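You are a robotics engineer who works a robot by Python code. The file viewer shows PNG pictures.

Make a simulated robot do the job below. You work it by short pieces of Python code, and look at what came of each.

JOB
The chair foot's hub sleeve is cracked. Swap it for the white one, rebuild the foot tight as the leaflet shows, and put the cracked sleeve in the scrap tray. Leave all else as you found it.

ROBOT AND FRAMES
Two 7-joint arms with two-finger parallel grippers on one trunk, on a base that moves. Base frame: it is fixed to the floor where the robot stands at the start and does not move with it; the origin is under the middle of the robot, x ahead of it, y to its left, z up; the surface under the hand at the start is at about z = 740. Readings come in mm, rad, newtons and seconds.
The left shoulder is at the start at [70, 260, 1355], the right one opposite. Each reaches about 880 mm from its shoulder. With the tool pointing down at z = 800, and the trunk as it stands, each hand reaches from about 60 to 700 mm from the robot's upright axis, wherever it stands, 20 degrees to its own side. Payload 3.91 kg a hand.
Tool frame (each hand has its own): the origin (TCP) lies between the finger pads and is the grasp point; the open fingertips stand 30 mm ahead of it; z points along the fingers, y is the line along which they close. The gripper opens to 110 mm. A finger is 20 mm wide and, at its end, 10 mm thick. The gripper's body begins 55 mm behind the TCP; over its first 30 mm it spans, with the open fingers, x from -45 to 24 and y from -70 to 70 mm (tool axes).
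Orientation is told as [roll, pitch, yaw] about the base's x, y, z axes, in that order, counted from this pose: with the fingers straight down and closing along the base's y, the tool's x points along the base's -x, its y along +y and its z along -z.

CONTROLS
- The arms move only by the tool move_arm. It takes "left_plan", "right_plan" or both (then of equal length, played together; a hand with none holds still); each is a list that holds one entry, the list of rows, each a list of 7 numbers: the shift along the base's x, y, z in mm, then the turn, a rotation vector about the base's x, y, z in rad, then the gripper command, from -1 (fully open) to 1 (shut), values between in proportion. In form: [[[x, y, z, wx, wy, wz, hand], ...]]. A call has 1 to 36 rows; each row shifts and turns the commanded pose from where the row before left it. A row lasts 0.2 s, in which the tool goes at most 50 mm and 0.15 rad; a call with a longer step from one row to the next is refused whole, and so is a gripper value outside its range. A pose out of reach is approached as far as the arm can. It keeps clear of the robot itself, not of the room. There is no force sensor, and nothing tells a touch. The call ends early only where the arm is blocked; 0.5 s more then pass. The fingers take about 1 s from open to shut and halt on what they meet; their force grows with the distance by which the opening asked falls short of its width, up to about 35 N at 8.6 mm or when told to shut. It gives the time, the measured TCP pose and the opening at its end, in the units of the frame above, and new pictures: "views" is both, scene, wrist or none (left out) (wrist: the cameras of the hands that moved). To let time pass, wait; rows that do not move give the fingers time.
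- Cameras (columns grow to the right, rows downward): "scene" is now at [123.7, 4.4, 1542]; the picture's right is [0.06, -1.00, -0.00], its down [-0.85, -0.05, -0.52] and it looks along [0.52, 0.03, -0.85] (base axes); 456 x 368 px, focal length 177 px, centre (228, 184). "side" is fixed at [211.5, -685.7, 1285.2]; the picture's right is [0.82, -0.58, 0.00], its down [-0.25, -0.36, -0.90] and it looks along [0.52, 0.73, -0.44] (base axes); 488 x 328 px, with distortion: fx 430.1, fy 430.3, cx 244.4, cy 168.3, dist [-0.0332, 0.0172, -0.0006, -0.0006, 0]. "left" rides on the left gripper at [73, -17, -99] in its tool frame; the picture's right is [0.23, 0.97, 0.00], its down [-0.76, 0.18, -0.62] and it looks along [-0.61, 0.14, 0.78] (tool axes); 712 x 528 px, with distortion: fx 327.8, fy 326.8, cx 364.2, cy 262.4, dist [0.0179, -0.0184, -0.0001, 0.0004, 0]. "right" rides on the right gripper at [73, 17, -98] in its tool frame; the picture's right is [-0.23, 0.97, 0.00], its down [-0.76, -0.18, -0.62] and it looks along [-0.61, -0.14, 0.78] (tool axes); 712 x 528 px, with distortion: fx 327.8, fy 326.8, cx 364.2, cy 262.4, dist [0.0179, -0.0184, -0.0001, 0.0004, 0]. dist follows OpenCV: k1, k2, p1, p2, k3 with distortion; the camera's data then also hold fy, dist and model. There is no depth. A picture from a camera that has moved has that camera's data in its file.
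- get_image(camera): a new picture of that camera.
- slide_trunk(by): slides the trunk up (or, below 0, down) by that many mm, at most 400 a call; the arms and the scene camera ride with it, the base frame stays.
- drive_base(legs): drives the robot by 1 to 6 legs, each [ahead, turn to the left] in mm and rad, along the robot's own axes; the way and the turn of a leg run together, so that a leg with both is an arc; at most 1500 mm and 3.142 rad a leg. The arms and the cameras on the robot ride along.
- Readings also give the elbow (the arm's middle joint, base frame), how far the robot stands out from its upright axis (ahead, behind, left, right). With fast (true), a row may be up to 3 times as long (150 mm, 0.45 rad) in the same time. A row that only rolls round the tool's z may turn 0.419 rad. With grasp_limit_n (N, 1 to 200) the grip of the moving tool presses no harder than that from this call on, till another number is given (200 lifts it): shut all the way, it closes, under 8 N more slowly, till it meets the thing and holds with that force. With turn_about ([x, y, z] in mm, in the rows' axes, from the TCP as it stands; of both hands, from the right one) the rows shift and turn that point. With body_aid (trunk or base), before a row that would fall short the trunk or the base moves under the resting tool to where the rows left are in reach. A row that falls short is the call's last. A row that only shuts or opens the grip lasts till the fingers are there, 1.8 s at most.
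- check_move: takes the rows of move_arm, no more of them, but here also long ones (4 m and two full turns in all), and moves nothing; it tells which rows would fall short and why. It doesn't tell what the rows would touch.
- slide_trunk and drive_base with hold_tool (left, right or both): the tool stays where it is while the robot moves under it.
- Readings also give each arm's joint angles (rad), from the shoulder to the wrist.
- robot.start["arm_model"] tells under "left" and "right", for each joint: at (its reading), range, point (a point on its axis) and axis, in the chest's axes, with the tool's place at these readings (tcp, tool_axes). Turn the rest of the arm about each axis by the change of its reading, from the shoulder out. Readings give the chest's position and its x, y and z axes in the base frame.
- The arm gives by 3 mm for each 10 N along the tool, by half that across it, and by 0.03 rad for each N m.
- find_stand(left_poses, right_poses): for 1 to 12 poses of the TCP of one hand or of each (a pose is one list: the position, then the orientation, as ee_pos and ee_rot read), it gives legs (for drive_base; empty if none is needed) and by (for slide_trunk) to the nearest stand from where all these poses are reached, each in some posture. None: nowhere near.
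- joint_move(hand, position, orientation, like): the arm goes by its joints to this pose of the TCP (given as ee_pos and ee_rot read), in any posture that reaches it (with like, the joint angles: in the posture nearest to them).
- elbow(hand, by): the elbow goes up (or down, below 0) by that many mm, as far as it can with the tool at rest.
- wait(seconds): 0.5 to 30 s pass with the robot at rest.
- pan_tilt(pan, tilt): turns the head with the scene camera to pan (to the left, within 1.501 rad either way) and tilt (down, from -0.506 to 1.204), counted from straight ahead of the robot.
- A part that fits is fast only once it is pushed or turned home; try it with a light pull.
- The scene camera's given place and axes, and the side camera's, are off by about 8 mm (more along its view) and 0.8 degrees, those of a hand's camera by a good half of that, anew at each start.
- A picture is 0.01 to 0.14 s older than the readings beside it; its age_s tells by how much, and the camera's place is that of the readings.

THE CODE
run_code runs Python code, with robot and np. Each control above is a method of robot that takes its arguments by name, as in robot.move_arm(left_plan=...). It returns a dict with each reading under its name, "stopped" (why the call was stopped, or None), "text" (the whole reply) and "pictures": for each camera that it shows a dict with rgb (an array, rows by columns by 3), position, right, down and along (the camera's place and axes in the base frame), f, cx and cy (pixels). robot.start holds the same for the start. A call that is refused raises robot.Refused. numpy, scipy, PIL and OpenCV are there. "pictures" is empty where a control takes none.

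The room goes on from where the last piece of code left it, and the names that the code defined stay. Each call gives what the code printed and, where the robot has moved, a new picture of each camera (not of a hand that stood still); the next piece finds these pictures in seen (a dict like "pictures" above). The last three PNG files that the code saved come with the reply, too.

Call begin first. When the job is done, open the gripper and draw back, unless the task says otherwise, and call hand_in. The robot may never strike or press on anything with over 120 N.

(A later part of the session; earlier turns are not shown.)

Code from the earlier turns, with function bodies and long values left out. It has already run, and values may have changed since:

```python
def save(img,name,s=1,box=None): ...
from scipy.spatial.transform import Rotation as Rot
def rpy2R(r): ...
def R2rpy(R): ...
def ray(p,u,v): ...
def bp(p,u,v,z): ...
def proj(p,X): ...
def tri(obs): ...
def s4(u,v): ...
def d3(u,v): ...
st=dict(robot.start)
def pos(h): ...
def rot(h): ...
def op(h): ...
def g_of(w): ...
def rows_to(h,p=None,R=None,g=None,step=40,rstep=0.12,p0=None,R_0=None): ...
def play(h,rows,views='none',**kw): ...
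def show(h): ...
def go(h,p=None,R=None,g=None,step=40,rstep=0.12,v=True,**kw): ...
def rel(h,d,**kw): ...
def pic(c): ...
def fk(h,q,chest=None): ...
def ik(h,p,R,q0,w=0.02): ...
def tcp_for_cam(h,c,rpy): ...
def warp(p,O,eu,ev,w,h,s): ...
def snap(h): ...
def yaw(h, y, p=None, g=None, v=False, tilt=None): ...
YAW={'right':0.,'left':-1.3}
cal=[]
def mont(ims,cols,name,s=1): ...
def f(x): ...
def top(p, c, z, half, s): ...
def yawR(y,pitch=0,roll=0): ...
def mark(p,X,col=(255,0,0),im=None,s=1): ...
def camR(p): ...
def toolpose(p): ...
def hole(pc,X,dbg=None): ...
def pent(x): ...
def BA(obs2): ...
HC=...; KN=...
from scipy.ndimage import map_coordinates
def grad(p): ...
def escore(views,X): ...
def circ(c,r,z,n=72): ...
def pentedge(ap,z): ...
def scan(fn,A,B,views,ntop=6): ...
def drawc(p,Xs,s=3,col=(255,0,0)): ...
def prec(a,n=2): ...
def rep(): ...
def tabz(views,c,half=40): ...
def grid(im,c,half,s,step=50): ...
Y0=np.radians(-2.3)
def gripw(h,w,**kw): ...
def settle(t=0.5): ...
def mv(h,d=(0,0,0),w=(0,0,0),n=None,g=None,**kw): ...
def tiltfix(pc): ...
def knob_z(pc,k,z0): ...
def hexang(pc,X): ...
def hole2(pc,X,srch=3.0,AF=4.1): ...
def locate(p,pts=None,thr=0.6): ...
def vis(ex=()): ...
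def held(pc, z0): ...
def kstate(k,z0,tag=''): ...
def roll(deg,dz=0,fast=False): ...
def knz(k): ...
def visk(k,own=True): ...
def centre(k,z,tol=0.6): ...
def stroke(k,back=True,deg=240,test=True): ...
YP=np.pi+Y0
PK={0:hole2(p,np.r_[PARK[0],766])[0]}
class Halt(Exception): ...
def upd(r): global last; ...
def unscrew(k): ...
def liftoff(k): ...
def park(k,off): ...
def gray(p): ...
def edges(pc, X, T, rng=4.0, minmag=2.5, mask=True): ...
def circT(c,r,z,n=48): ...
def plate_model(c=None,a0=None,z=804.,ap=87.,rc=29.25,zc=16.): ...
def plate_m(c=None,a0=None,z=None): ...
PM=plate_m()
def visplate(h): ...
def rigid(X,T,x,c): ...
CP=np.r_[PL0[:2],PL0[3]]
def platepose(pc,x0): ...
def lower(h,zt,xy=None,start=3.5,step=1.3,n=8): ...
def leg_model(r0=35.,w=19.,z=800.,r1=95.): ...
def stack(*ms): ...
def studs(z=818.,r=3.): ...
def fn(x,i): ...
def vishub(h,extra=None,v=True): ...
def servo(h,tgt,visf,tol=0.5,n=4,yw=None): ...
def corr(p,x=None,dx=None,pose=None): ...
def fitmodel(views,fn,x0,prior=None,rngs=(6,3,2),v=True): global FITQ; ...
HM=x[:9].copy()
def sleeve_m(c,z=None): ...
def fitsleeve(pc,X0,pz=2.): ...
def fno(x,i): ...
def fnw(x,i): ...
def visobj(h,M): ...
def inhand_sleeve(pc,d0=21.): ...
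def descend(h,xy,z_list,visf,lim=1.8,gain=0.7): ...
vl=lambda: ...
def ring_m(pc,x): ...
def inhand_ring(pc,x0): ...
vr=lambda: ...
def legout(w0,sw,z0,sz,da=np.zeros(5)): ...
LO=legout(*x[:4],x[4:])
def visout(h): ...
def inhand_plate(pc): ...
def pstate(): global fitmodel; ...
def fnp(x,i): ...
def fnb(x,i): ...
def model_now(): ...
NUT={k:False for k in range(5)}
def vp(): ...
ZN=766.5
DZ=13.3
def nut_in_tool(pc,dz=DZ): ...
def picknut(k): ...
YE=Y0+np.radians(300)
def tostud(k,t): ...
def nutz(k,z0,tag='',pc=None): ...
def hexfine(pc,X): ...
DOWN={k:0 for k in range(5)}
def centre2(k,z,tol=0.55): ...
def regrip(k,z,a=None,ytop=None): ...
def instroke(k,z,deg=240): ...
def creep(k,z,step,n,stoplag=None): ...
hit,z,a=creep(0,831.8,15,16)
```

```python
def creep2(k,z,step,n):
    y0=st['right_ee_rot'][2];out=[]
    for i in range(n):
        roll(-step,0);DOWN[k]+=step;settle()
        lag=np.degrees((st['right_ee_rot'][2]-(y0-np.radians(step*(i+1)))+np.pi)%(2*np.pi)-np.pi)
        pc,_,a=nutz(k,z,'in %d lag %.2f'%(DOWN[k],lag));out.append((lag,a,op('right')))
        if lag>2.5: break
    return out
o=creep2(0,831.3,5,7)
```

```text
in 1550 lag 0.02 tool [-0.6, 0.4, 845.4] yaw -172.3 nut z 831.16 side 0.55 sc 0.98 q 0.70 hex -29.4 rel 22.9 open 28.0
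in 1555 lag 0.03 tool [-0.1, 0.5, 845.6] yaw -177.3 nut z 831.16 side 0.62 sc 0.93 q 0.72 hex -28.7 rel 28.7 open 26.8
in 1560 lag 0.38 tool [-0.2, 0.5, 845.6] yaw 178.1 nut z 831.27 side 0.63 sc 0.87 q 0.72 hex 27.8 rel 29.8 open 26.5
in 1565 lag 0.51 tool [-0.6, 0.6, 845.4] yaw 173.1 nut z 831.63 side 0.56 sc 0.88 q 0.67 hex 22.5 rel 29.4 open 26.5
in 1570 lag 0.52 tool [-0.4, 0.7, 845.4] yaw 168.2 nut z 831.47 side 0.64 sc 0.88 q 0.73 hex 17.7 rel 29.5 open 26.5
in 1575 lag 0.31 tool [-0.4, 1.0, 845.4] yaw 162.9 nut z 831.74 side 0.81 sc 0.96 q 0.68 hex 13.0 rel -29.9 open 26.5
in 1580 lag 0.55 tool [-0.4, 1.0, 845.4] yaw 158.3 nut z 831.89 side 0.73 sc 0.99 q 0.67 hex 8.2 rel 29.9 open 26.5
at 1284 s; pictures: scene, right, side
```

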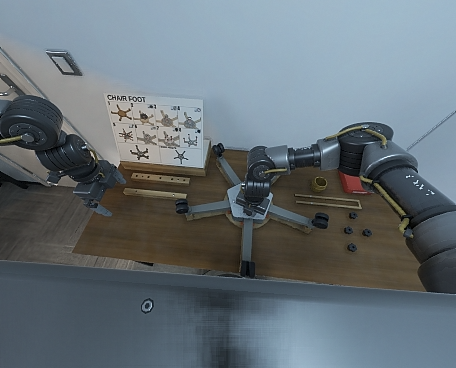

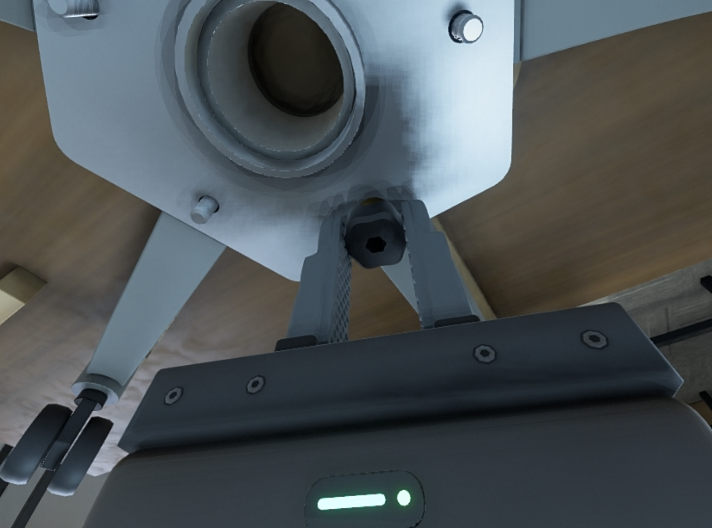

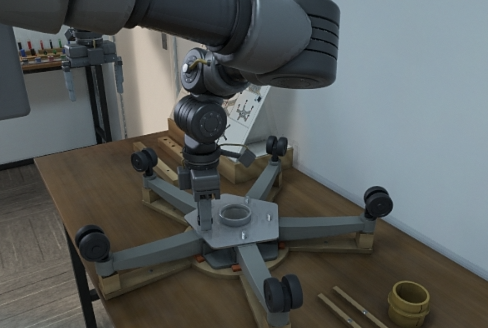

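```python
o=creep2(0,831.5,5,6)
```

```text
in 1585 lag -0.04 tool [-0.4, 1.0, 845.4] yaw 153.2 nut z 831.85 side 0.73 sc 0.99 q 0.66 hex 3.1 rel 29.9 open 26.5
in 1590 lag -0.31 tool [-0.3, 1.1, 845.4] yaw 148.0 nut z 831.96 side 0.78 sc 0.95 q 0.73 hex -2.1 rel 29.9 open 26.5
in 1595 lag 0.16 tool [-0.3, 1.0, 845.6] yaw 143.5 nut z 832.05 side 0.55 sc 0.95 q 0.71 hex -6.9 rel 29.6 open 26.5
in 1600 lag -0.11 tool [-2.9, -0.5, 845.8] yaw 138.2 nut z 833.03 side 2.44 sc 0.95 q 0.46 hex -11.7 rel -29.9 open 26.5
in 1605 lag -0.10 tool [-3.0, 0.3, 845.3] yaw 133.2 nut z 833.24 side 2.25 sc 0.95 q 0.43 hex -16.8 rel -30.0 open 26.5
in 1610 lag 0.03 tool [-2.9, 0.9, 845.1] yaw 128.2 nut z 833.38 side 2.04 sc 0.97 q 0.53 hex -21.8 rel -30.0 open 26.5
at 1291 s; pictures: scene, right, side
```

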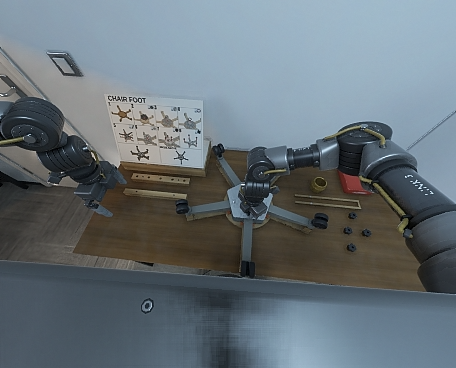

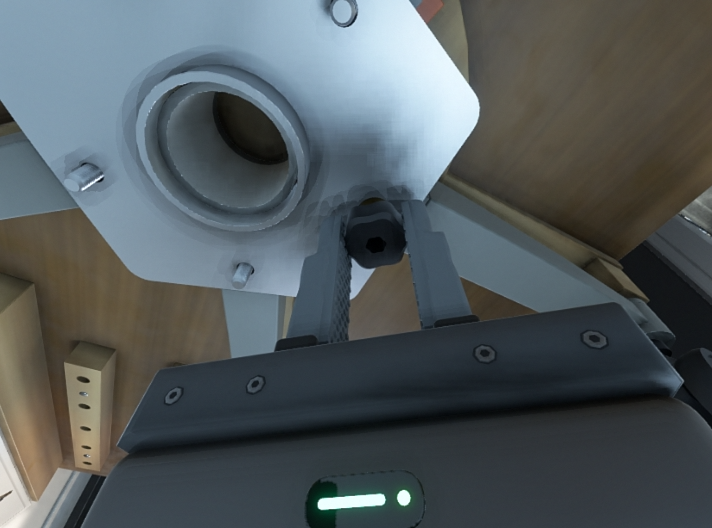

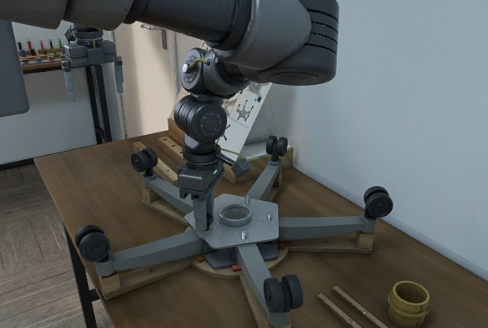

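```python
gripw('right',44);mv('right',[0,0,45])
def survey(ys_=(1.3,YP,4.9),z=895):
    vs=[]
    for y in ys_:
        yaw('right',y,[632,-62,z],g=-1);settle();vs.append(snap('right'))
    return vs
def analyse(vs,nuts,v=True):
    N=len(vs);free=[k for k in range(5) if k not in nuts]
    SL=stack(*[circT(KN[k],3.,HM[8],8) for k in free],LO)
    def fnp(x,i): return (corr(vs[i],None,x[6+6*i:12+6*i]),*stack(rigid(*PM,x[:6],CP),SL))
    x=fitmodel(vs,fnp,np.zeros(6+6*N),np.r_[2,2,2,20,20,20,np.tile([.8,.8,.6,1.5,1.5,1.5],N)],rngs=(5,3,2));print('plate',prec(x[:6]),'mean tool shift',prec(x[6:].reshape(-1,6).mean(0)))
    cs=[fnp(x,i)[0] for i in range(N)];out={}
    Rp=Rot.from_rotvec(x[3:6]/1000).as_matrix()
    for k in nuts:
        ob=[];an=[]
        for c in cs:
            uv=proj(c,KN[k])[0]
            if not(15<uv[0]<700 and 15<uv[1]<320): continue
            r=hole2(c,KN[k]-[0,0,.75])
            if r[1]>0.75: ob.append((c,*proj(c,r[0])[0]));an.append((r[1],hexfine(c,r[0])))
        if len(ob)<2: print(k,'few views',an);continue
        X,res=tri(ob);hgt=(Rp.T@(X-CP-x[:3]))[2];out[k]=(hgt,max(an)[1])
        print(' nut',k,prec(X-KN[k]),'above plate %.2f'%hgt,'hex %.1f'%max(an)[1],len(ob),res)
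    return x[:6],cs,out
print('as found:');_=analyse(cal[:6],[0,1,2,3,4])
sv=survey((1.0,2.2,YP,4.2,5.3))
print('now:');x,cs,o=analyse(sv,[0])
mont([top(b,HC,804,110,3) for b in (cs[0],cs[2])],2,'a.png')
```

```text
as found:
fit n 1063 med px 0.17 inl 0.91
plate [0.13, 0.02, -0.74, 0.01, 0.34, -0.73] mean tool shift [0.25, -0.06, -0.58, 0.1, 0.06, -0.4]
 nut 0 [0.1, 0.09, -0.91] above plate 27.36 hex -2.4 6 [[0.1, -0.0], [0.1, 0.2], [-0.1, -0.0], [0.1, 0.0], [0.1, -0.1], [-0.2, 0.0]]
 nut 1 [0.06, 0.06, -0.76] above plate 27.52 hex -2.6 4 [[0.2, 0.1], [-0.1, -0.1], [0.2, 0.1], [0.0, -0.1]]
 nut 2 [0.08, -0.09, -0.64] above plate 27.67 hex -1.7 3 [[-0.0, 0.1], [0.1, -0.1], [-0.0, -0.0]]
 nut 3 [0.2, -0.0, -0.74] above plate 27.57 hex -2.2 4 [[-0.1, -0.1], [0.1, 0.0], [-0.1, 0.1], [0.0, -0.0]]
 nut 4 [0.2, 0.02, -0.64] above plate 27.65 hex -1.8 5 [[-0.0, -0.1], [0.0, -0.0], [-0.0, 0.2], [0.1, -0.1], [0.0, -0.1]]
now:
fit n 1027 med px 0.19 inl 0.84
plate [0.17, 0.13, -0.61, -0.31, -2.09, -2.18] mean tool shift [0.11, 0.4, -0.33, 0.34, -0.02, -0.28]
 nut 0 [0.18, 0.37, -0.8] above plate 27.51 hex -22.0 5 [[0.1, -0.1], [-0.0, 0.0], [0.1, 0.1], [0.1, -0.1], [0.1, 0.0]]
at 1305 s; pictures: scene, right, side, a.png
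```

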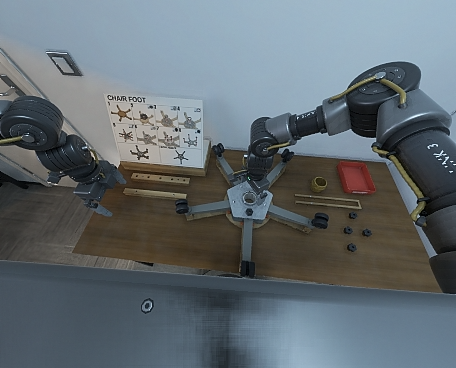

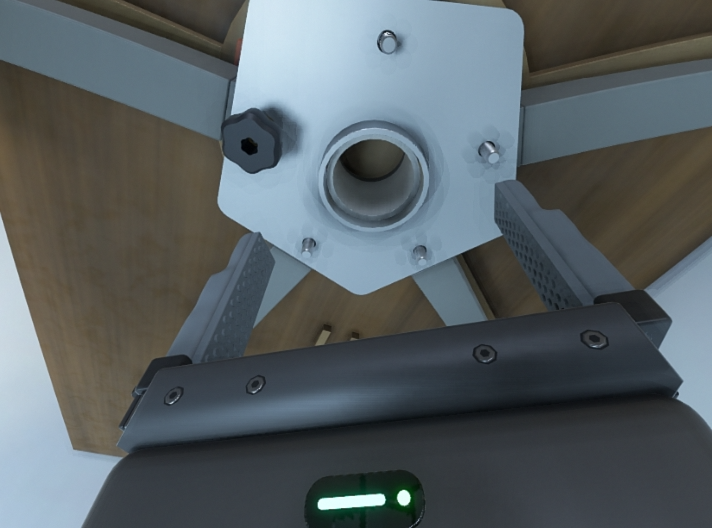

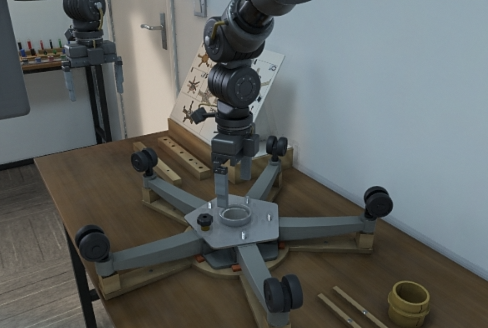

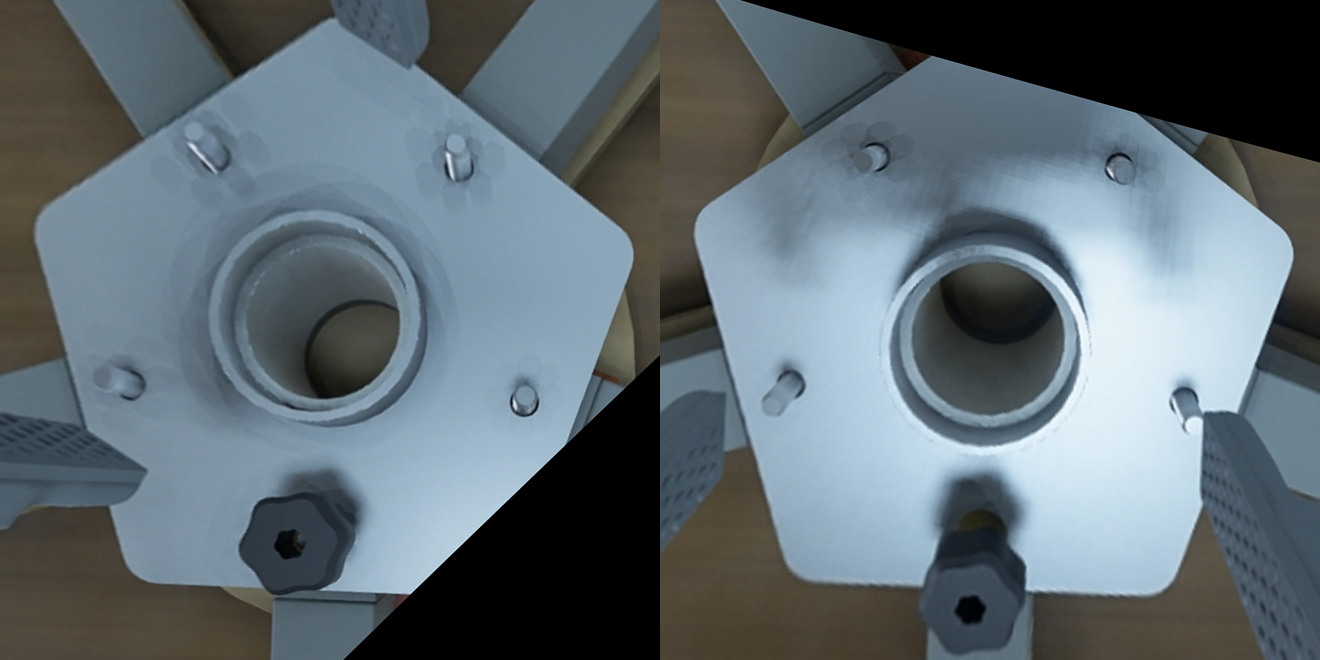

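```python
PX=x.copy()
def vp():
    p=snap('right');X,T=rigid(*PM,PX,CP)
    F=stack(*[circT(KN[k],3.,HM[8],10) for k in range(5) if not NUT[k]],LO)
    def fn_(x,i):
        A=stack(rigid(X,T,np.r_[x[6:8],0,0,0,x[8]],CP),F)
        return corr(p,None,x[:6]),A[0]+[0,0,.75],A[1]
    dx=fitmodel([p],fn_,np.zeros(9),np.array([.8,.8,.6,1.5,1.5,1.5,.3,.3,3]),rngs=(4,3,2),v=False)
    return corr(p,None,dx[:6])
YP2=YP+np.radians(30);YE=Y0+np.radians(330)
print(robot.check_move(right_plan=[rows_to('right',[KN[2][0],KN[2][1],880],[0,0,YE])])['text'])
YE=Y0+np.radians(270)
def picknut(k):
    yaw('right',YAW['right'],np.r_[pos('right')[:2],940],g=g_of(46))
    yaw('right',YP,[600,-200,940]);yaw('right',YP2,[PK[k][0],PK[k][1],940]);yaw('right',YP2,[PK[k][0],PK[k][1],815]);settle()
    pc=corr(snap('right'));r=hole2(pc,np.r_[PK[k][:2],ZN]);print('nut',r,hexfine(pc,r[0]))
    assert r[1]>0.6
    X=r[0];mv('right',np.r_[X[:2],ZN+DZ]-pc['tp'],tiltfix(pc),n=4)
    zs=[];dzc=0
    for it in range(5):
        settle();pc=corr(snap('right'));zs.append(pc['tp'][2]-dzc);z=np.mean(zs)+dzc
        pc=corr(pc,None,np.r_[0,0,z-pc['tp'][2],0,0,0])
        r=hole2(pc,np.r_[pc['tp'][:2],ZN]);e=np.r_[r[0][:2],ZN+DZ]-pc['tp'];print('  e',prec(e),round(r[1],2),prec(tiltfix(pc),4))
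        if it>0 and np.linalg.norm(e[:2])<0.45 and abs(e[2])<0.8: break
        if it<4: mv('right',e*0.8);dzc+=e[2]*0.8
    dz=pc['tp'][2]-ZN
    gripw('right',0);mv('right',[0,0,25],n=3);settle();pc=corr(snap('right'));t,sc,a=nut_in_tool(pc,dz);print('held',prec(t),round(sc,2),round(a,1),op('right'))
    return t
def tostud(k,t):
    yaw('right',YAW['right'],np.r_[pos('right')[:2],940]);yaw('right',YP2,[600,-200,940])
    yaw('right',YE,[KN[k][0],KN[k][1],940]);yaw('right',YE,[KN[k][0],KN[k][1],880]);settle()
    pc=vp();xy=KN[k][:2]-(pc['tR']@t)[:2]
    pc=servo('right',[*xy,818+27.5+t[2]+3],vp,tol=0.5,n=5)
    return xy,pc
def startnut(k):
    t=picknut(k);xy,pc=tostud(k,t);NUT[k]=True
    pc=descend('right',xy,np.array([860,858,856,853.5,851,849.3,847.8,846.5])+t[2]-13.3,vp,lim=1.5)
    print('rests at nut top %.2f'%(pc['tp'][2]-t[2]))
    return pc['tp'][2]-t[2]
z=startnut(2)
```

```text
every row is in reach
nut (array([ 535.1, -485. ,  766.5]), np.float64(0.8938772122065226), np.float64(-0.08400597972266155)) -1.0038108965545358
  e [-1.09, 1.42, -0.9] 1.13 [0.0043, 0.0039, 0.0]
  e [-0.31, 1.49, 0.14] 1.14 [0.0049, 0.0032, 0.0]
  e [0.4, -0.55, -0.12] 1.15 [0.0049, 0.0034, 0.0]
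  e [0.36, -0.52, -0.12] 1.15 [0.005, 0.0035, 0.0]
  e [0.2, 0.47, -0.01] 1.13 [0.0043, 0.0034, 0.0]
held [0.09, -0.05, 13.31] 1.2 28.4 26.5
  e [1.88, -1.5, -18.54] w [-0.0039, 0.0013, 0.0]
  e [-0.7, -0.71, -0.52] w [-0.0039, 0.0017, 0.0]
  e [0.14, 0.02, 0.71] w [0.0051, 0.0016, 0.0]
  e [0.51, -0.18, -0.25] w [0.0051, 0.0012, 0.0]
  e [0.24, -0.41, -0.2] w [-0.0028, -0.0072, -0.0]
  cmd 860.0 [0.41, -0.74, 860.08] [-0.009, 0.003, -1.612] q 0.88 26.5
  cmd 858.0 [-0.2, 0.38, 858.04] [-0.008, 0.003, -1.611] q 0.89 26.5
  cmd 856.0 [0.33, -0.57, 856.3] [-0.008, 0.002, -1.612] q 0.87 26.5
  cmd 853.5 [-0.05, -0.28, 854.14] [-0.008, 0.003, -1.612] q 0.86 26.5
  cmd 851.0 [-0.54, -0.13, 851.46] [-0.006, 0.001, -1.611] q 0.84 26.5
  cmd 849.3 [-0.15, -0.67, 849.19] [-0.006, 0.002, -1.611] q 0.88 26.5
  cmd 847.8 [-0.18, -0.63, 849.19] [-0.006, 0.001, -1.611] q 0.87 26.5
  cmd 846.5 [-0.12, -0.63, 849.17] [-0.006, 0.001, -1.611] q 0.87 26.5
  held up
rests at nut top 835.86
at 1342 s; pictures: scene, right, side
```

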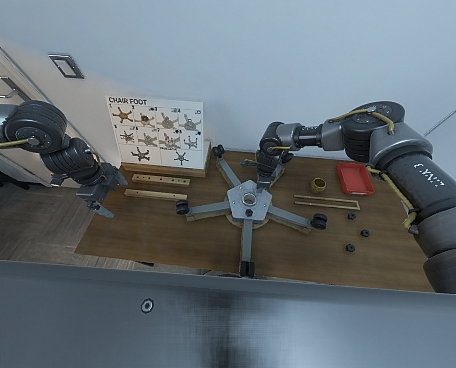

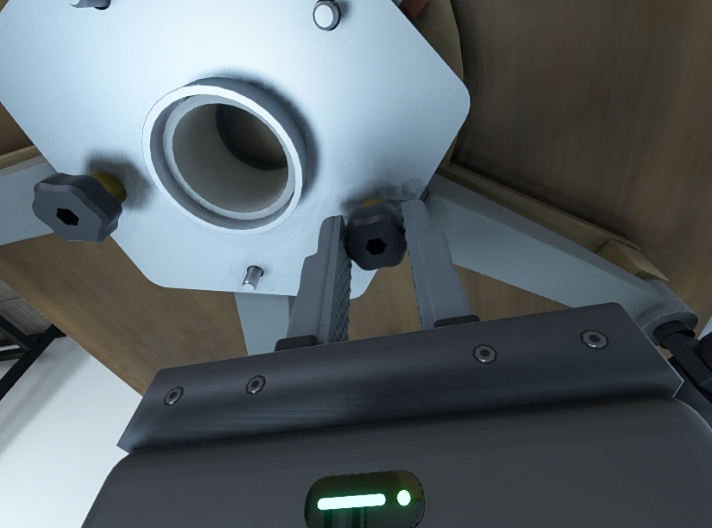

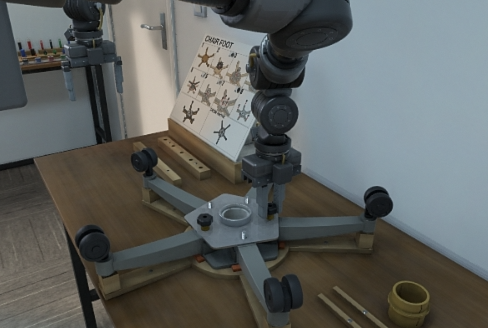

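```python
def rundown(k,z):
    mv('right',[0,0,0.7])
    roll(-240,-0.8);DOWN[k]+=240;settle();pc,z,a=nutz(k,z-.8,'in %d'%DOWN[k]);zt=pc['tp'][2]
    mv('right',[0,0,4.5]);settle();pc,z2,a=nutz(k,z,'pull')
    if pc['tp'][2]-zt>1.3: print('not caught');mv('right',[0,0,-4.5]);return False
    mv('right',[0,0,-3])
    for i in range(5):
        zn=836.7-DOWN[k]*1.25/360
        regrip(k,zn);roll(-240,-0.83);DOWN[k]+=240;settle();pc,z,a=nutz(k,zn-.83,'in %d'%DOWN[k])
    gripw('right',44);mv('right',[0,0,40])
    return True
print(rundown(2,z))
```

```text
in 240 tool [0.9, 0.2, 848.3] yaw 27.1 nut z 836.07 side 0.21 sc 1.17 q 0.81 hex -3.2 rel 29.7 open 26.5
pull tool [0.8, 0.3, 848.3] yaw 27.3 nut z 836.04 side 0.15 sc 1.16 q 0.84 hex -3.2 rel 29.6 open 26.5
in 480 tool [2.1, -0.6, 846.2] yaw 27.3 nut z 835.30 side 1.25 sc 1.15 q 0.45 hex -3.3 rel 29.3 open 26.3
in 720 tool [-0.1, -0.9, 847.3] yaw 27.1 nut z 833.78 side 0.66 sc 1.16 q 0.50 hex -3.4 rel 29.5 open 26.4
in 960 tool [-0.2, -0.5, 846.5] yaw 27.3 nut z 833.33 side 0.37 sc 1.17 q 0.80 hex -3.1 rel 29.6 open 26.4
in 1200 tool [0.1, -0.2, 845.8] yaw 27.4 nut z 832.52 side 0.34 sc 1.16 q 0.77 hex -3.1 rel 29.5 open 26.5
in 1440 tool [1.5, -0.5, 843.8] yaw 27.7 nut z 831.66 side 1.05 sc 1.13 q 0.41 hex -2.7 rel 29.6 open 26.5
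True
at 1436 s; pictures: scene, right, side
```

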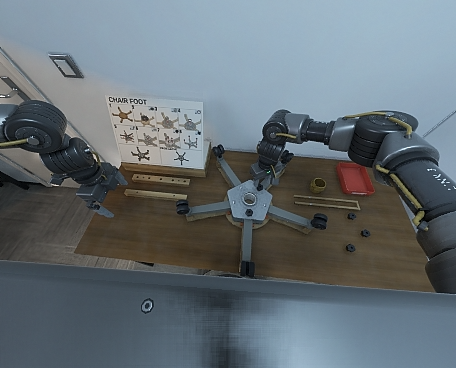

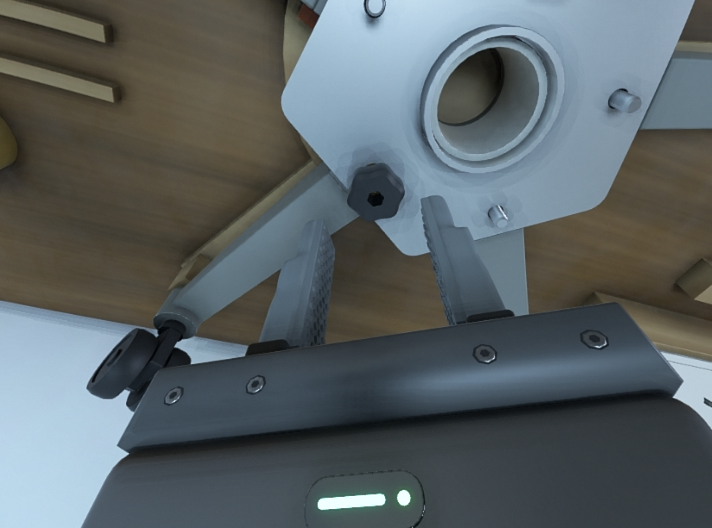

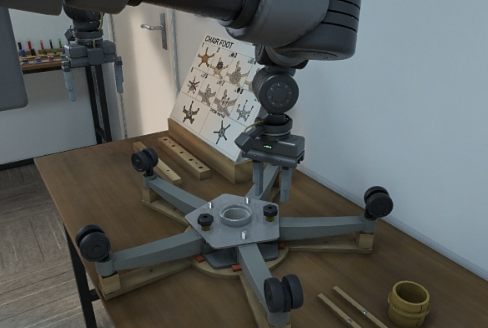

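```python
def vp():
    global FITQ
    p=snap('right');X,T=rigid(*PM,PX,CP)
    F=stack(*[circT(KN[k],3.,HM[8],10) for k in range(5) if not NUT[k]],LO)
    best=(-1,None)
    for o in ([0,0],[1.2,0],[-1.2,0],[0,1.2],[0,-1.2],[1.2,1.2],[-1.2,-1.2],[1.2,-1.2],[-1.2,1.2]):
        def fn_(x,i):
            A=stack(rigid(X,T,np.r_[x[6:8],0,0,0,x[8]],CP),F)
            return corr(p,None,x[:6]),A[0]+[0,0,.75],A[1]
        dx=fitmodel([p],fn_,np.r_[o,np.zeros(7)],np.array([.8,.8,.6,1.5,1.5,1.5,.3,.3,3]),rngs=(4,3,2),v=False)
        if FITQ>best[0]: best=(FITQ,dx)
        if FITQ>0.74: break
    FITQ=best[0]
    return corr(p,None,best[1][:6])
z=startnut(4)
if z<838: print(rundown(4,z))
```

```text
nut (array([ 530.8, -560.9,  766.5]), np.float64(0.9811489075422286), np.float64(-0.2796838279072382)) -0.3242152320154117
  e [0.8, 1.0, -0.04] 1.14 [-0.0044, -0.0037, -0.0]
  e [-0.2, 0.99, 0.03] 1.15 [-0.0044, -0.0031, -0.0]
  e [0.67, 0.06, 0.12] 1.15 [-0.0049, -0.003, -0.0]
  e [0.63, 0.06, 0.1] 1.15 [-0.0049, -0.003, -0.0]
  e [-0.46, -0.99, 0.17] 1.17 [-0.005, -0.0028, -0.0]
held [-0.28, 0.04, 13.14] 1.18 -30.0 26.6
  e [1.57, -0.25, -19.08] w [0.0013, 0.0028, 0.0]
  e [-0.91, -1.23, -0.52] w [0.0011, 0.0025, 0.0]
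  e [0.54, -0.0, 0.56] w [0.0012, 0.003, 0.0]
  e [0.26, 0.82, -0.21] w [0.0009, 0.003, 0.0]
  e [0.17, -0.23, 0.06] w [0.0014, 0.0027, 0.0]
  cmd 859.8 [0.38, -0.45, 860.04] [0.003, -0.001, -1.612] q 0.75 26.6
  cmd 857.8 [-0.58, -0.41, 858.76] [0.003, -0.0, -1.611] q 0.76 26.6
  cmd 855.8 [0.07, 0.08, 856.07] [0.003, -0.001, -1.612] q 0.81 26.6
  cmd 853.3 [0.34, 0.16, 854.04] [0.003, -0.001, -1.612] q 0.82 26.6
  cmd 850.8 [0.05, -0.27, 851.58] [0.003, -0.001, -1.612] q 0.82 26.6
  cmd 849.1 [0.55, -0.4, 849.68] [0.003, -0.001, -1.613] q 0.76 26.6
  cmd 847.6 [0.55, -0.41, 849.68] [0.004, -0.001, -1.613] q 0.78 26.6
  held up
rests at nut top 836.55
in 240 tool [0.2, 1.0, 848.8] yaw 27.3 nut z 836.70 side 0.95 sc 1.20 q 0.79 hex -3.3 rel 29.3 open 26.6
pull tool [0.3, 0.9, 849.0] yaw 27.6 nut z 837.02 side 0.82 sc 1.18 q 0.74 hex -3.0 rel 29.4 open 26.6
in 480 tool [0.2, 0.3, 849.2] yaw 27.7 nut z 835.72 side 0.27 sc 1.18 q 0.75 hex -2.8 rel 29.5 open 26.6
in 720 tool [-0.1, 0.6, 847.7] yaw 27.8 nut z 835.26 side 0.69 sc 1.19 q 0.76 hex -2.9 rel 29.2 open 26.4
in 960 tool [0.4, 0.7, 847.0] yaw 27.7 nut z 834.53 side 0.52 sc 1.17 q 0.74 hex -2.9 rel 29.4 open 26.1
in 1200 tool [0.1, 0.4, 847.1] yaw 27.8 nut z 833.68 side 0.48 sc 1.17 q 0.76 hex -2.6 rel 29.7 open 26.5
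in 1440 tool [0.1, 0.7, 846.0] yaw 27.7 nut z 832.88 side 0.70 sc 1.17 q 0.75 hex -2.7 rel 29.6 open 26.6
True
at 1568 s; pictures: scene, right, side
```

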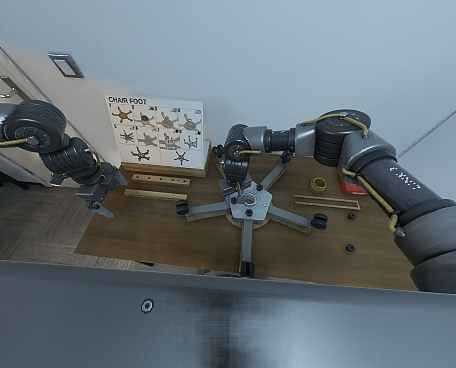

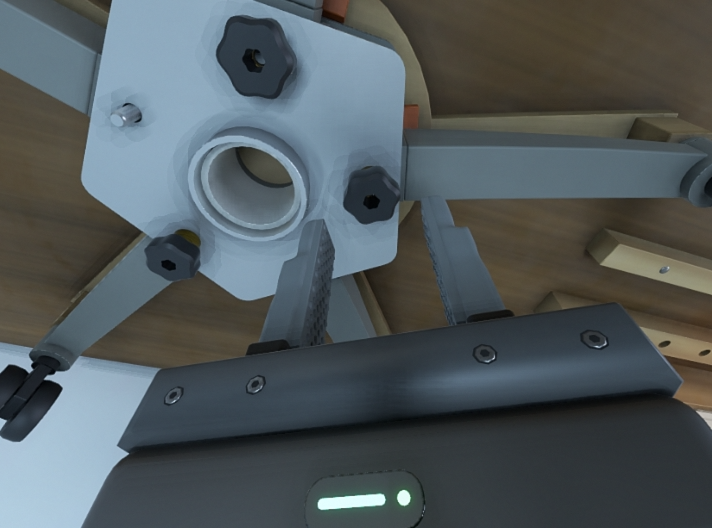

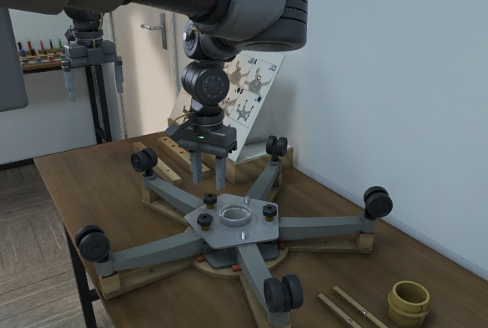

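```python
z=startnut(1)
if z<838: print(rundown(1,z))
```

```text
nut (array([ 605.9, -525.2,  766.5]), np.float64(0.9409761250019073), np.float64(0.6744032945819285)) -0.12760643920688147
  e [-0.13, -0.5, 0.36] 1.11 [0.0039, -0.0041, 0.0]
  e [-0.23, -0.48, 0.17] 1.12 [0.004, -0.004, 0.0]
  e [-0.08, 0.7, -0.21] 1.12 [0.0025, -0.0045, 0.0]
  e [0.94, -0.21, 0.05] 1.12 [0.0034, -0.0029, 0.0]
  e [-0.36, -0.4, -0.14] 1.12 [0.0025, -0.0037, 0.0]
held [-0.65, 0.04, 13.45] 1.13 -29.8 26.6
  e [2.45, -1.28, -18.95] w [0.0002, 0.0049, 0.0]
  e [-0.41, -0.18, -0.86] w [0.0007, -0.004, 0.0]
  e [-0.22, -0.41, 0.2] w [0.0008, 0.0036, 0.0]
  e [-0.28, -0.39, -0.63] w [0.0007, 0.0043, 0.0]
  e [0.45, -0.71, 0.6] w [0.0016, -0.0044, 0.0]
  cmd 860.1 [0.12, -0.21, 860.48] [-0.004, -0.002, -1.608] q 0.80 26.6
  cmd 858.1 [0.6, 0.06, 858.52] [-0.003, -0.002, -1.608] q 0.76 26.6
  cmd 856.1 [0.91, 0.24, 856.99] [-0.004, -0.002, -1.608] q 0.81 26.6
  cmd 853.6 [0.64, -0.24, 854.77] [-0.005, 0.001, -1.608] q 0.81 26.6
  cmd 851.1 [-0.06, -0.42, 852.46] [-0.002, 0.002, -1.608] q 0.78 26.6
  cmd 849.4 [-0.12, 0.18, 850.32] [-0.001, -0.0, -1.608] q 0.80 26.6
  cmd 847.9 [-0.14, 0.17, 850.31] [-0.0, -0.0, -1.608] q 0.83 26.6
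  held up
rests at nut top 836.86
in 240 tool [-0.7, -0.3, 849.5] yaw 27.5 nut z 835.72 side 0.07 sc 1.20 q 0.82 hex -2.6 rel 29.9 open 26.6
pull tool [-0.7, -0.3, 849.5] yaw 27.6 nut z 835.85 side 0.08 sc 1.20 q 0.81 hex -2.5 rel 29.9 open 26.6
in 480 tool [0.1, -0.1, 848.4] yaw 27.6 nut z 834.99 side 0.03 sc 1.20 q 0.83 hex -2.9 rel 29.6 open 26.6
in 720 tool [0.4, 0.5, 847.6] yaw 27.4 nut z 834.38 side 0.26 sc 1.19 q 0.82 hex -2.8 rel 29.8 open 26.6
in 960 tool [0.2, 0.4, 847.3] yaw 27.6 nut z 833.57 side 0.32 sc 1.20 q 0.84 hex -3.5 rel 28.9 open 26.6
in 1200 tool [0.1, 0.1, 846.6] yaw 27.5 nut z 832.56 side 0.10 sc 1.19 q 0.84 hex -3.8 rel 28.7 open 26.3
in 1440 tool [0.3, 0.3, 845.4] yaw 27.6 nut z 831.91 side 0.18 sc 1.21 q 0.82 hex -3.2 rel 29.2 open 26.8
True
at 1700 s; pictures: scene, right, side
```

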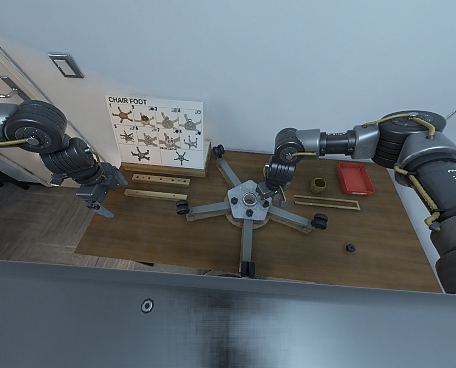

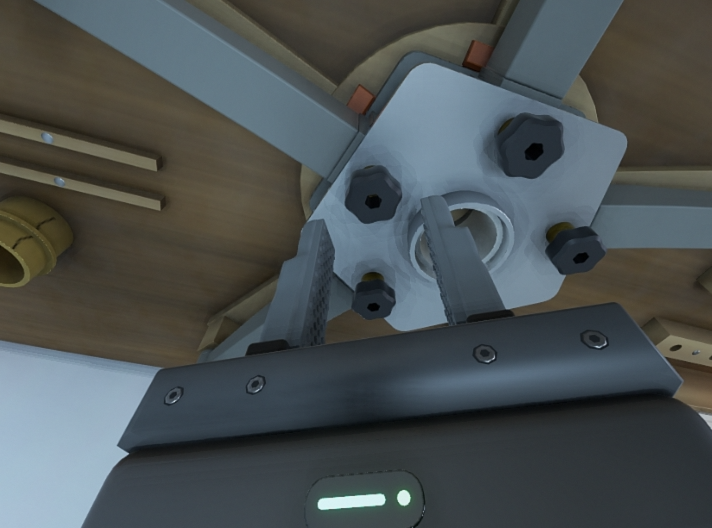

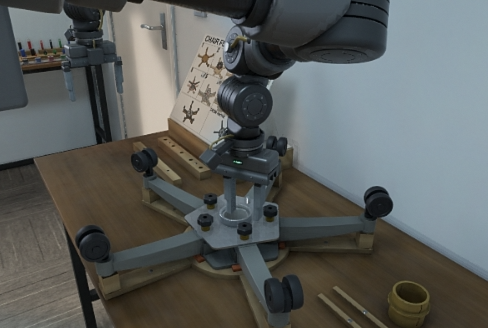

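```python
z=startnut(3)
if z<838: print(rundown(3,z))
sv=survey((1.0,2.2,YP,4.2,5.3),905)
x,cs,o=analyse(sv,[0,1,2,3,4]);PX=x.copy();NH=o
```

```text
nut (array([ 464.6, -478.4,  766.5]), np.float64(0.9993273592243592), np.float64(2.909293874639353)) 0.6301857020544298
  e [1.05, -1.94, -0.01] 1.12 [0.0025, -0.0011, 0.0]
  e [0.06, -0.97, -0.79] 1.11 [0.0032, -0.0011, 0.0]
  e [-0.38, -0.17, -0.16] 1.12 [0.0045, -0.0008, 0.0]
held [-0.57, -0.02, 13.46] 1.19 29.6 26.5
  e [1.23, -0.39, -18.12] w [0.0031, -0.0025, 0.0]
  e [-0.57, -0.26, -0.77] w [0.0029, -0.0022, 0.0]
  e [0.08, -0.27, -0.23] w [0.0026, -0.002, 0.0]
  cmd 860.2 [-0.02, 0.74, 860.13] [-0.003, -0.003, -1.615] q 0.80 26.5
  cmd 858.2 [0.2, 0.08, 857.62] [-0.002, -0.003, -1.615] q 0.82 26.5
  cmd 856.2 [0.49, -0.09, 856.35] [-0.002, -0.004, -1.615] q 0.82 26.5
  cmd 853.7 [0.22, -0.47, 853.73] [-0.003, 0.004, -1.615] q 0.78 26.5
  cmd 851.2 [0.11, -0.5, 851.71] [-0.003, 0.003, -1.615] q 0.82 26.5
  cmd 849.5 [0.49, -0.82, 849.73] [-0.003, 0.003, -1.615] q 0.79 26.5
  cmd 848.0 [0.51, -0.8, 849.64] [-0.003, 0.002, -1.615] q 0.78 26.5
  held up
rests at nut top 836.18
in 240 tool [0.0, 0.3, 849.1] yaw 27.3 nut z 836.43 side 0.34 sc 1.16 q 0.77 hex -3.4 rel 29.3 open 26.5
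pull tool [0.1, 0.3, 849.1] yaw 27.3 nut z 836.50 side 0.28 sc 1.15 q 0.77 hex -3.5 rel 29.2 open 26.5
in 480 tool [0.2, 0.3, 848.3] yaw 27.3 nut z 835.59 side 0.27 sc 1.15 q 0.80 hex -3.3 rel 29.3 open 26.4
in 720 tool [0.8, 0.4, 847.4] yaw 27.1 nut z 834.71 side 0.09 sc 1.15 q 0.77 hex -3.8 rel 29.2 open 26.4
in 960 tool [0.0, 0.1, 846.4] yaw 27.4 nut z 833.97 side 0.11 sc 1.15 q 0.78 hex -3.0 rel 29.6 open 26.6
in 1200 tool [0.1, 0.0, 846.2] yaw 27.4 nut z 833.10 side 0.05 sc 1.15 q 0.75 hex -3.4 rel 29.2 open 26.4
in 1440 tool [0.3, 0.3, 844.6] yaw 27.4 nut z 832.35 side 0.17 sc 1.16 q 0.81 hex -3.5 rel 29.1 open 26.3
True
fit n 863 med px 0.19 inl 0.85
plate [0.12, 0.29, -0.77, -0.6, -0.03, -0.73] mean tool shift [0.33, 1.04, -0.67, 0.32, 0.22, -3.21]
 nut 0 [0.17, 0.46, -0.87] above plate 27.45 hex -21.1 5 [[-0.1, -0.0], [0.0, 0.0], [0.0, 0.1], [0.1, -0.0], [-0.0, -0.1]]
 nut 1 [0.07, 0.49, -0.57] above plate 27.71 hex -2.3 4 [[-0.1, 0.4], [0.6, -0.0], [-0.0, -0.2], [0.1, -0.1]]
 nut 2 [0.08, 0.21, -0.61] above plate 27.69 hex -3.1 3 [[0.1, -0.0], [0.1, 0.1], [0.1, -0.1]]
 nut 3 [0.28, 0.12, -0.67] above plate 27.67 hex -4.5 3 [[-0.1, -0.1], [-0.0, 0.1], [0.0, -0.0]]
 nut 4 [0.34, 0.33, -0.65] above plate 27.71 hex -2.5 5 [[0.0, -0.1], [0.0, 0.1], [0.0, 0.1], [0.0, -0.2], [0.1, 0.2]]
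at 1835 s; pictures: scene, right, side
```

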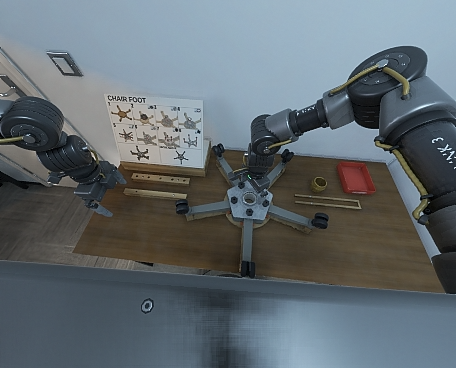

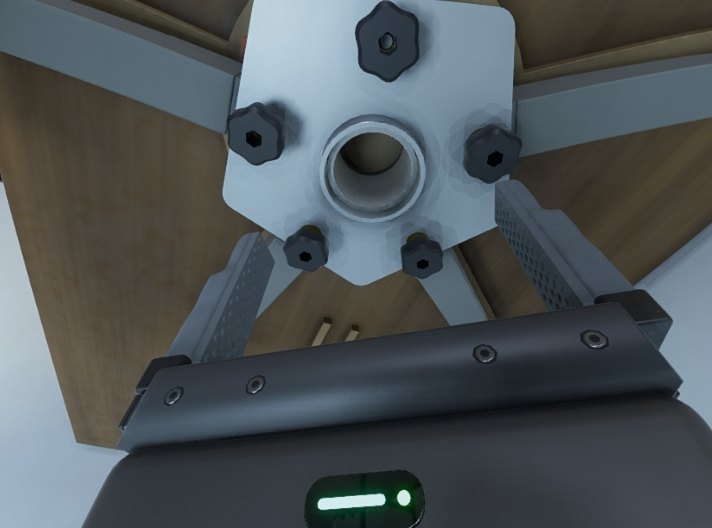

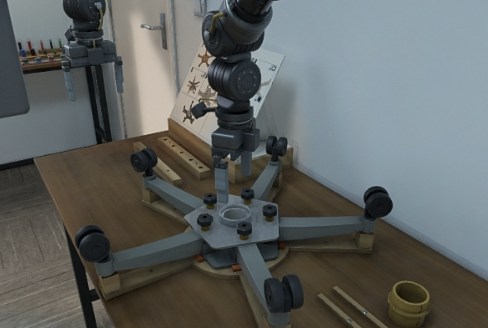

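```python
HEX={k:NH[k][1] for k in range(5)}
def takeup(k,ytop=Y0+np.radians(290)):
    d=(HEX[k]+30-np.degrees(ytop)+30)%60-30;y=ytop+np.radians(d)
    yaw('right',YAW['right'],np.r_[pos('right')[:2],890],g=g_of(44))
    yaw('right',y,[KN[k][0],KN[k][1],890]);yaw('right',y,[KN[k][0],KN[k][1],868]);settle()
    pc=vp();mv('right',np.r_[KN[k][:2],845]-pc['tp'],tiltfix(pc)*0.6,n=3);centre2(k,845);gripw('right',0);settle()
def tighten(k,step,n,stop=1.5):
    roll(-3,0);DOWN[k]+=3;settle();pc=vp();y0=R2rpy(pc['tR'])[2];r0=st['right_ee_rot'][2];o0=op('right');q0=None;log=[]
    for i in range(n):
        roll(-step,0);DOWN[k]+=step;settle();pc=vp();c=np.radians(step*(i+1))
        wrap=lambda a:np.degrees((a+np.pi)%(2*np.pi)-np.pi)
        lag=wrap(R2rpy(pc['tR'])[2]-y0+c);lr=wrap(st['right_ee_rot'][2]-r0+c)
        t,sc,_=nut_in_tool(pc,pc['tp'][2]-831.4);a=hexfine(pc,pc['tp']+pc['tR']@t);rel=(a-np.degrees(R2rpy(pc['tR'])[2]))%60
        print('%d: lag vis %.2f read %.2f rel %.1f open %.1f z %.2f q %.2f'%(DOWN[k],lag,lr,rel,op('right'),pc['tp'][2],FITQ));HEX[k]=a
        if min(lag,lr)>stop or op('right')>o0+0.6 or rel>34: return True
    return False
takeup(2);show('right')
print(tighten(2,15,15))
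```

```text
right pos [ 687.1 -105.9  843.7] rpy [0.008, 0.0, -1.622] open 26.2 q [1.431, 0.105, -2.169, 1.306, -0.942, 0.009, -1.84] t 1843.6
1458: lag vis -0.20 read -0.36 rel 30.8 open 26.2 z 844.59 q 0.77
1473: lag vis -0.23 read -0.31 rel 30.5 open 26.2 z 844.71 q 0.91
1488: lag vis -0.19 read -0.26 rel 30.6 open 26.2 z 844.65 q 0.85
1503: lag vis -0.11 read -0.16 rel 30.1 open 26.2 z 844.52 q 0.83
1518: lag vis -0.02 read -0.06 rel 30.7 open 26.2 z 844.75 q 0.88
1533: lag vis 0.38 read 0.21 rel 31.0 open 26.2 z 844.68 q 0.86
1548: lag vis 0.21 read 0.02 rel 30.8 open 26.2 z 844.61 q 0.87
1563: lag vis 1.11 read 0.93 rel 37.1 open 28.1 z 844.54 q 0.76
True
at 1855 s; pictures: scene, right, side
```

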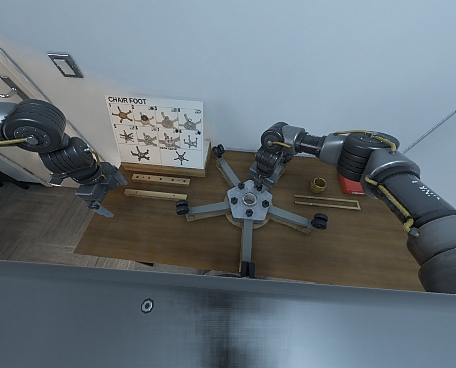

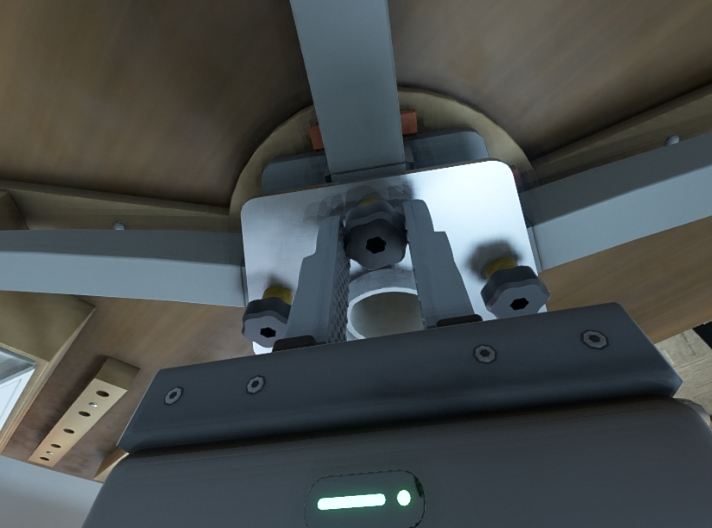

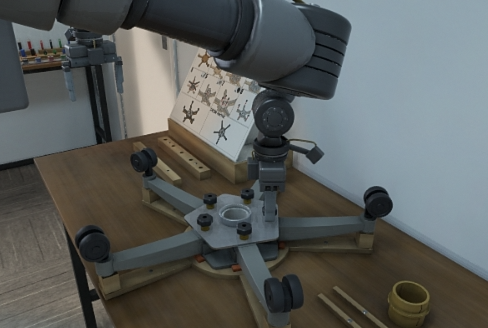

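```python
def confirm(k,deg=4):
    a0=HEX[k];roll(-deg,0);settle();pc=vp();t,sc,_=nut_in_tool(pc,pc['tp'][2]-831.4);a=hexfine(pc,pc['tp']+pc['tR']@t)
    d=(a0-a+30)%60-30;print('confirm: nut moved %.1f of %d deg, open %.1f'%(d,deg,op('right')));HEX[k]=a;DOWN[k]+=deg
    return d
def letgo():
    gripw('right',44);mv('right',[0,0,45])
confirm(2);letgo()
for k in (4,1):
    print('nut',k);takeup(k)
    if tighten(k,12,18): confirm(k)
    letgo()
```

```text
confirm: nut moved 0.5 of 4 deg, open 28.7
nut 4
1455: lag vis -0.15 read -0.15 rel 30.2 open 26.5 z 845.66 q 0.89
1467: lag vis -0.10 read -0.12 rel 30.3 open 26.5 z 845.28 q 0.78
1479: lag vis -0.12 read -0.15 rel 30.2 open 26.5 z 845.36 q 0.83
1491: lag vis 0.10 read 0.04 rel 29.6 open 26.5 z 845.37 q 0.83
1503: lag vis -0.02 read 0.01 rel 30.6 open 26.5 z 845.29 q 0.81
1515: lag vis 0.00 read -0.08 rel 29.9 open 26.5 z 845.25 q 0.82
1527: lag vis 0.04 read 0.12 rel 30.8 open 26.5 z 845.34 q 0.87
1539: lag vis 0.02 read -0.10 rel 30.2 open 26.5 z 845.30 q 0.91
1551: lag vis 0.10 read 0.10 rel 30.3 open 26.5 z 845.23 q 0.88
1563: lag vis 0.18 read 0.18 rel 30.0 open 26.5 z 845.22 q 0.80
1575: lag vis 0.35 read 0.32 rel 29.6 open 26.5 z 845.18 q 0.77
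1587: lag vis 0.09 read 0.01 rel 29.7 open 26.5 z 845.26 q 0.77
1599: lag vis 0.38 read 0.37 rel 30.3 open 26.5 z 845.33 q 0.74
1611: lag vis 0.66 read 0.63 rel 30.4 open 26.5 z 845.43 q 0.90
1623: lag vis 0.97 read 0.94 rel 39.3 open 28.3 z 845.71 q 0.76
confirm: nut moved -0.4 of 4 deg, open 29.0
nut 1
1455: lag vis -0.08 read -0.09 rel 29.2 open 26.4 z 844.13 q 0.82
1467: lag vis -0.12 read -0.12 rel 29.2 open 26.4 z 844.15 q 0.93
1479: lag vis -0.02 read -0.04 rel 29.4 open 26.4 z 844.16 q 0.85
1491: lag vis 0.09 read 0.04 rel 29.3 open 26.4 z 844.06 q 0.76
1503: lag vis 0.03 read -0.05 rel 29.0 open 26.4 z 844.06 q 0.80
1515: lag vis -0.01 read -0.02 rel 28.9 open 26.4 z 844.15 q 0.81
1527: lag vis -0.01 read 0.00 rel 29.5 open 26.4 z 844.03 q 0.75
1539: lag vis 0.16 read 0.02 rel 29.3 open 26.4 z 844.03 q 0.85
1551: lag vis 0.05 read 0.04 rel 29.5 open 26.4 z 844.20 q 0.85
1563: lag vis 0.29 read 0.18 rel 29.2 open 26.4 z 844.23 q 0.83
1575: lag vis 0.23 read 0.15 rel 29.0 open 26.4 z 844.18 q 0.79
1587: lag vis 0.37 read 0.29 rel 29.6 open 26.4 z 844.31 q 0.80
1599: lag vis 0.59 read 0.60 rel 30.1 open 26.4 z 844.36 q 0.84
1611: lag vis 0.82 read 0.80 rel 30.2 open 26.4 z 844.06 q 0.84
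1623: lag vis 0.86 read 0.83 rel 30.4 open 26.6 z 843.96 q 0.83
1635: lag vis 0.82 read 0.68 rel 42.5 open 29.1 z 844.01 q 0.79
confirm: nut moved 0.7 of 4 deg, open 29.3
at 1927 s; pictures: scene, right, side
```

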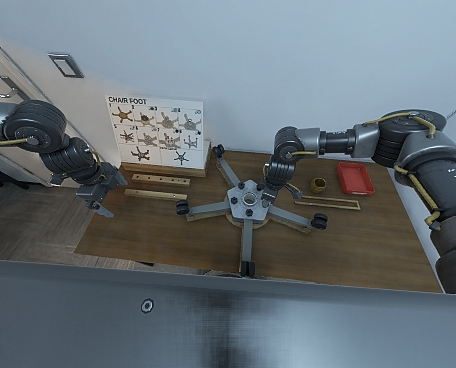

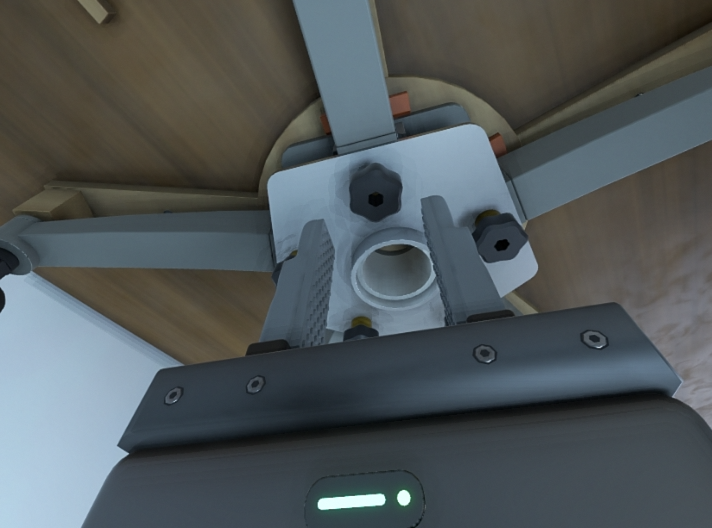

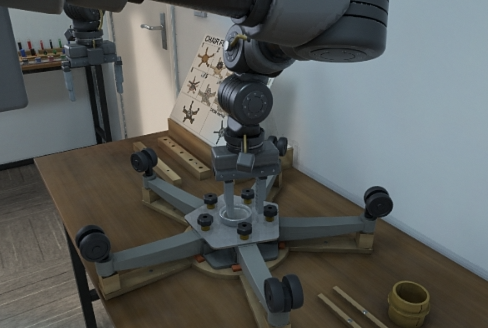

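```python
for k in (3,0,2):
    print('nut',k);takeup(k)
    if tighten(k,12,18): confirm(k)
    letgo()
```

```text
nut 3
1455: lag vis -0.11 read -0.03 rel 30.3 open 26.2 z 844.78 q 0.88
1467: lag vis -0.09 read -0.01 rel 30.4 open 26.2 z 844.74 q 0.79
1479: lag vis -0.04 read 0.13 rel 30.4 open 26.2 z 844.63 q 0.79
1491: lag vis -0.14 read -0.01 rel 29.8 open 26.2 z 844.64 q 0.82
1503: lag vis -0.14 read 0.07 rel 30.3 open 26.2 z 844.57 q 0.86
1515: lag vis 0.12 read 0.27 rel 30.4 open 26.2 z 844.74 q 0.90
1527: lag vis 0.04 read 0.22 rel 30.7 open 26.2 z 844.52 q 0.88
1539: lag vis -0.01 read 0.08 rel 30.9 open 26.2 z 844.43 q 0.68
1551: lag vis 0.14 read 0.27 rel 30.3 open 26.2 z 844.39 q 0.86
1563: lag vis -0.07 read 0.13 rel 30.1 open 26.2 z 844.49 q 0.85
1575: lag vis 0.08 read 0.21 rel 30.1 open 26.2 z 844.54 q 0.76
1587: lag vis 0.24 read 0.29 rel 30.4 open 26.2 z 844.46 q 0.75
1599: lag vis 0.98 read 1.18 rel 41.4 open 28.7 z 844.49 q 0.83
confirm: nut moved -0.1 of 4 deg, open 29.4
nut 0
1625: lag vis -0.11 read -0.09 rel 29.9 open 26.7 z 845.12 q 0.89
1637: lag vis 0.29 read 0.34 rel 41.6 open 28.6 z 845.04 q 0.90
confirm: nut moved 1.4 of 4 deg, open 29.4
nut 2
1582: lag vis -0.58 read -0.49 rel 44.4 open 29.2 z 844.97 q 0.83
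confirm: nut moved 0.5 of 4 deg, open 29.6
at 1991 s; pictures: scene, right, side
```

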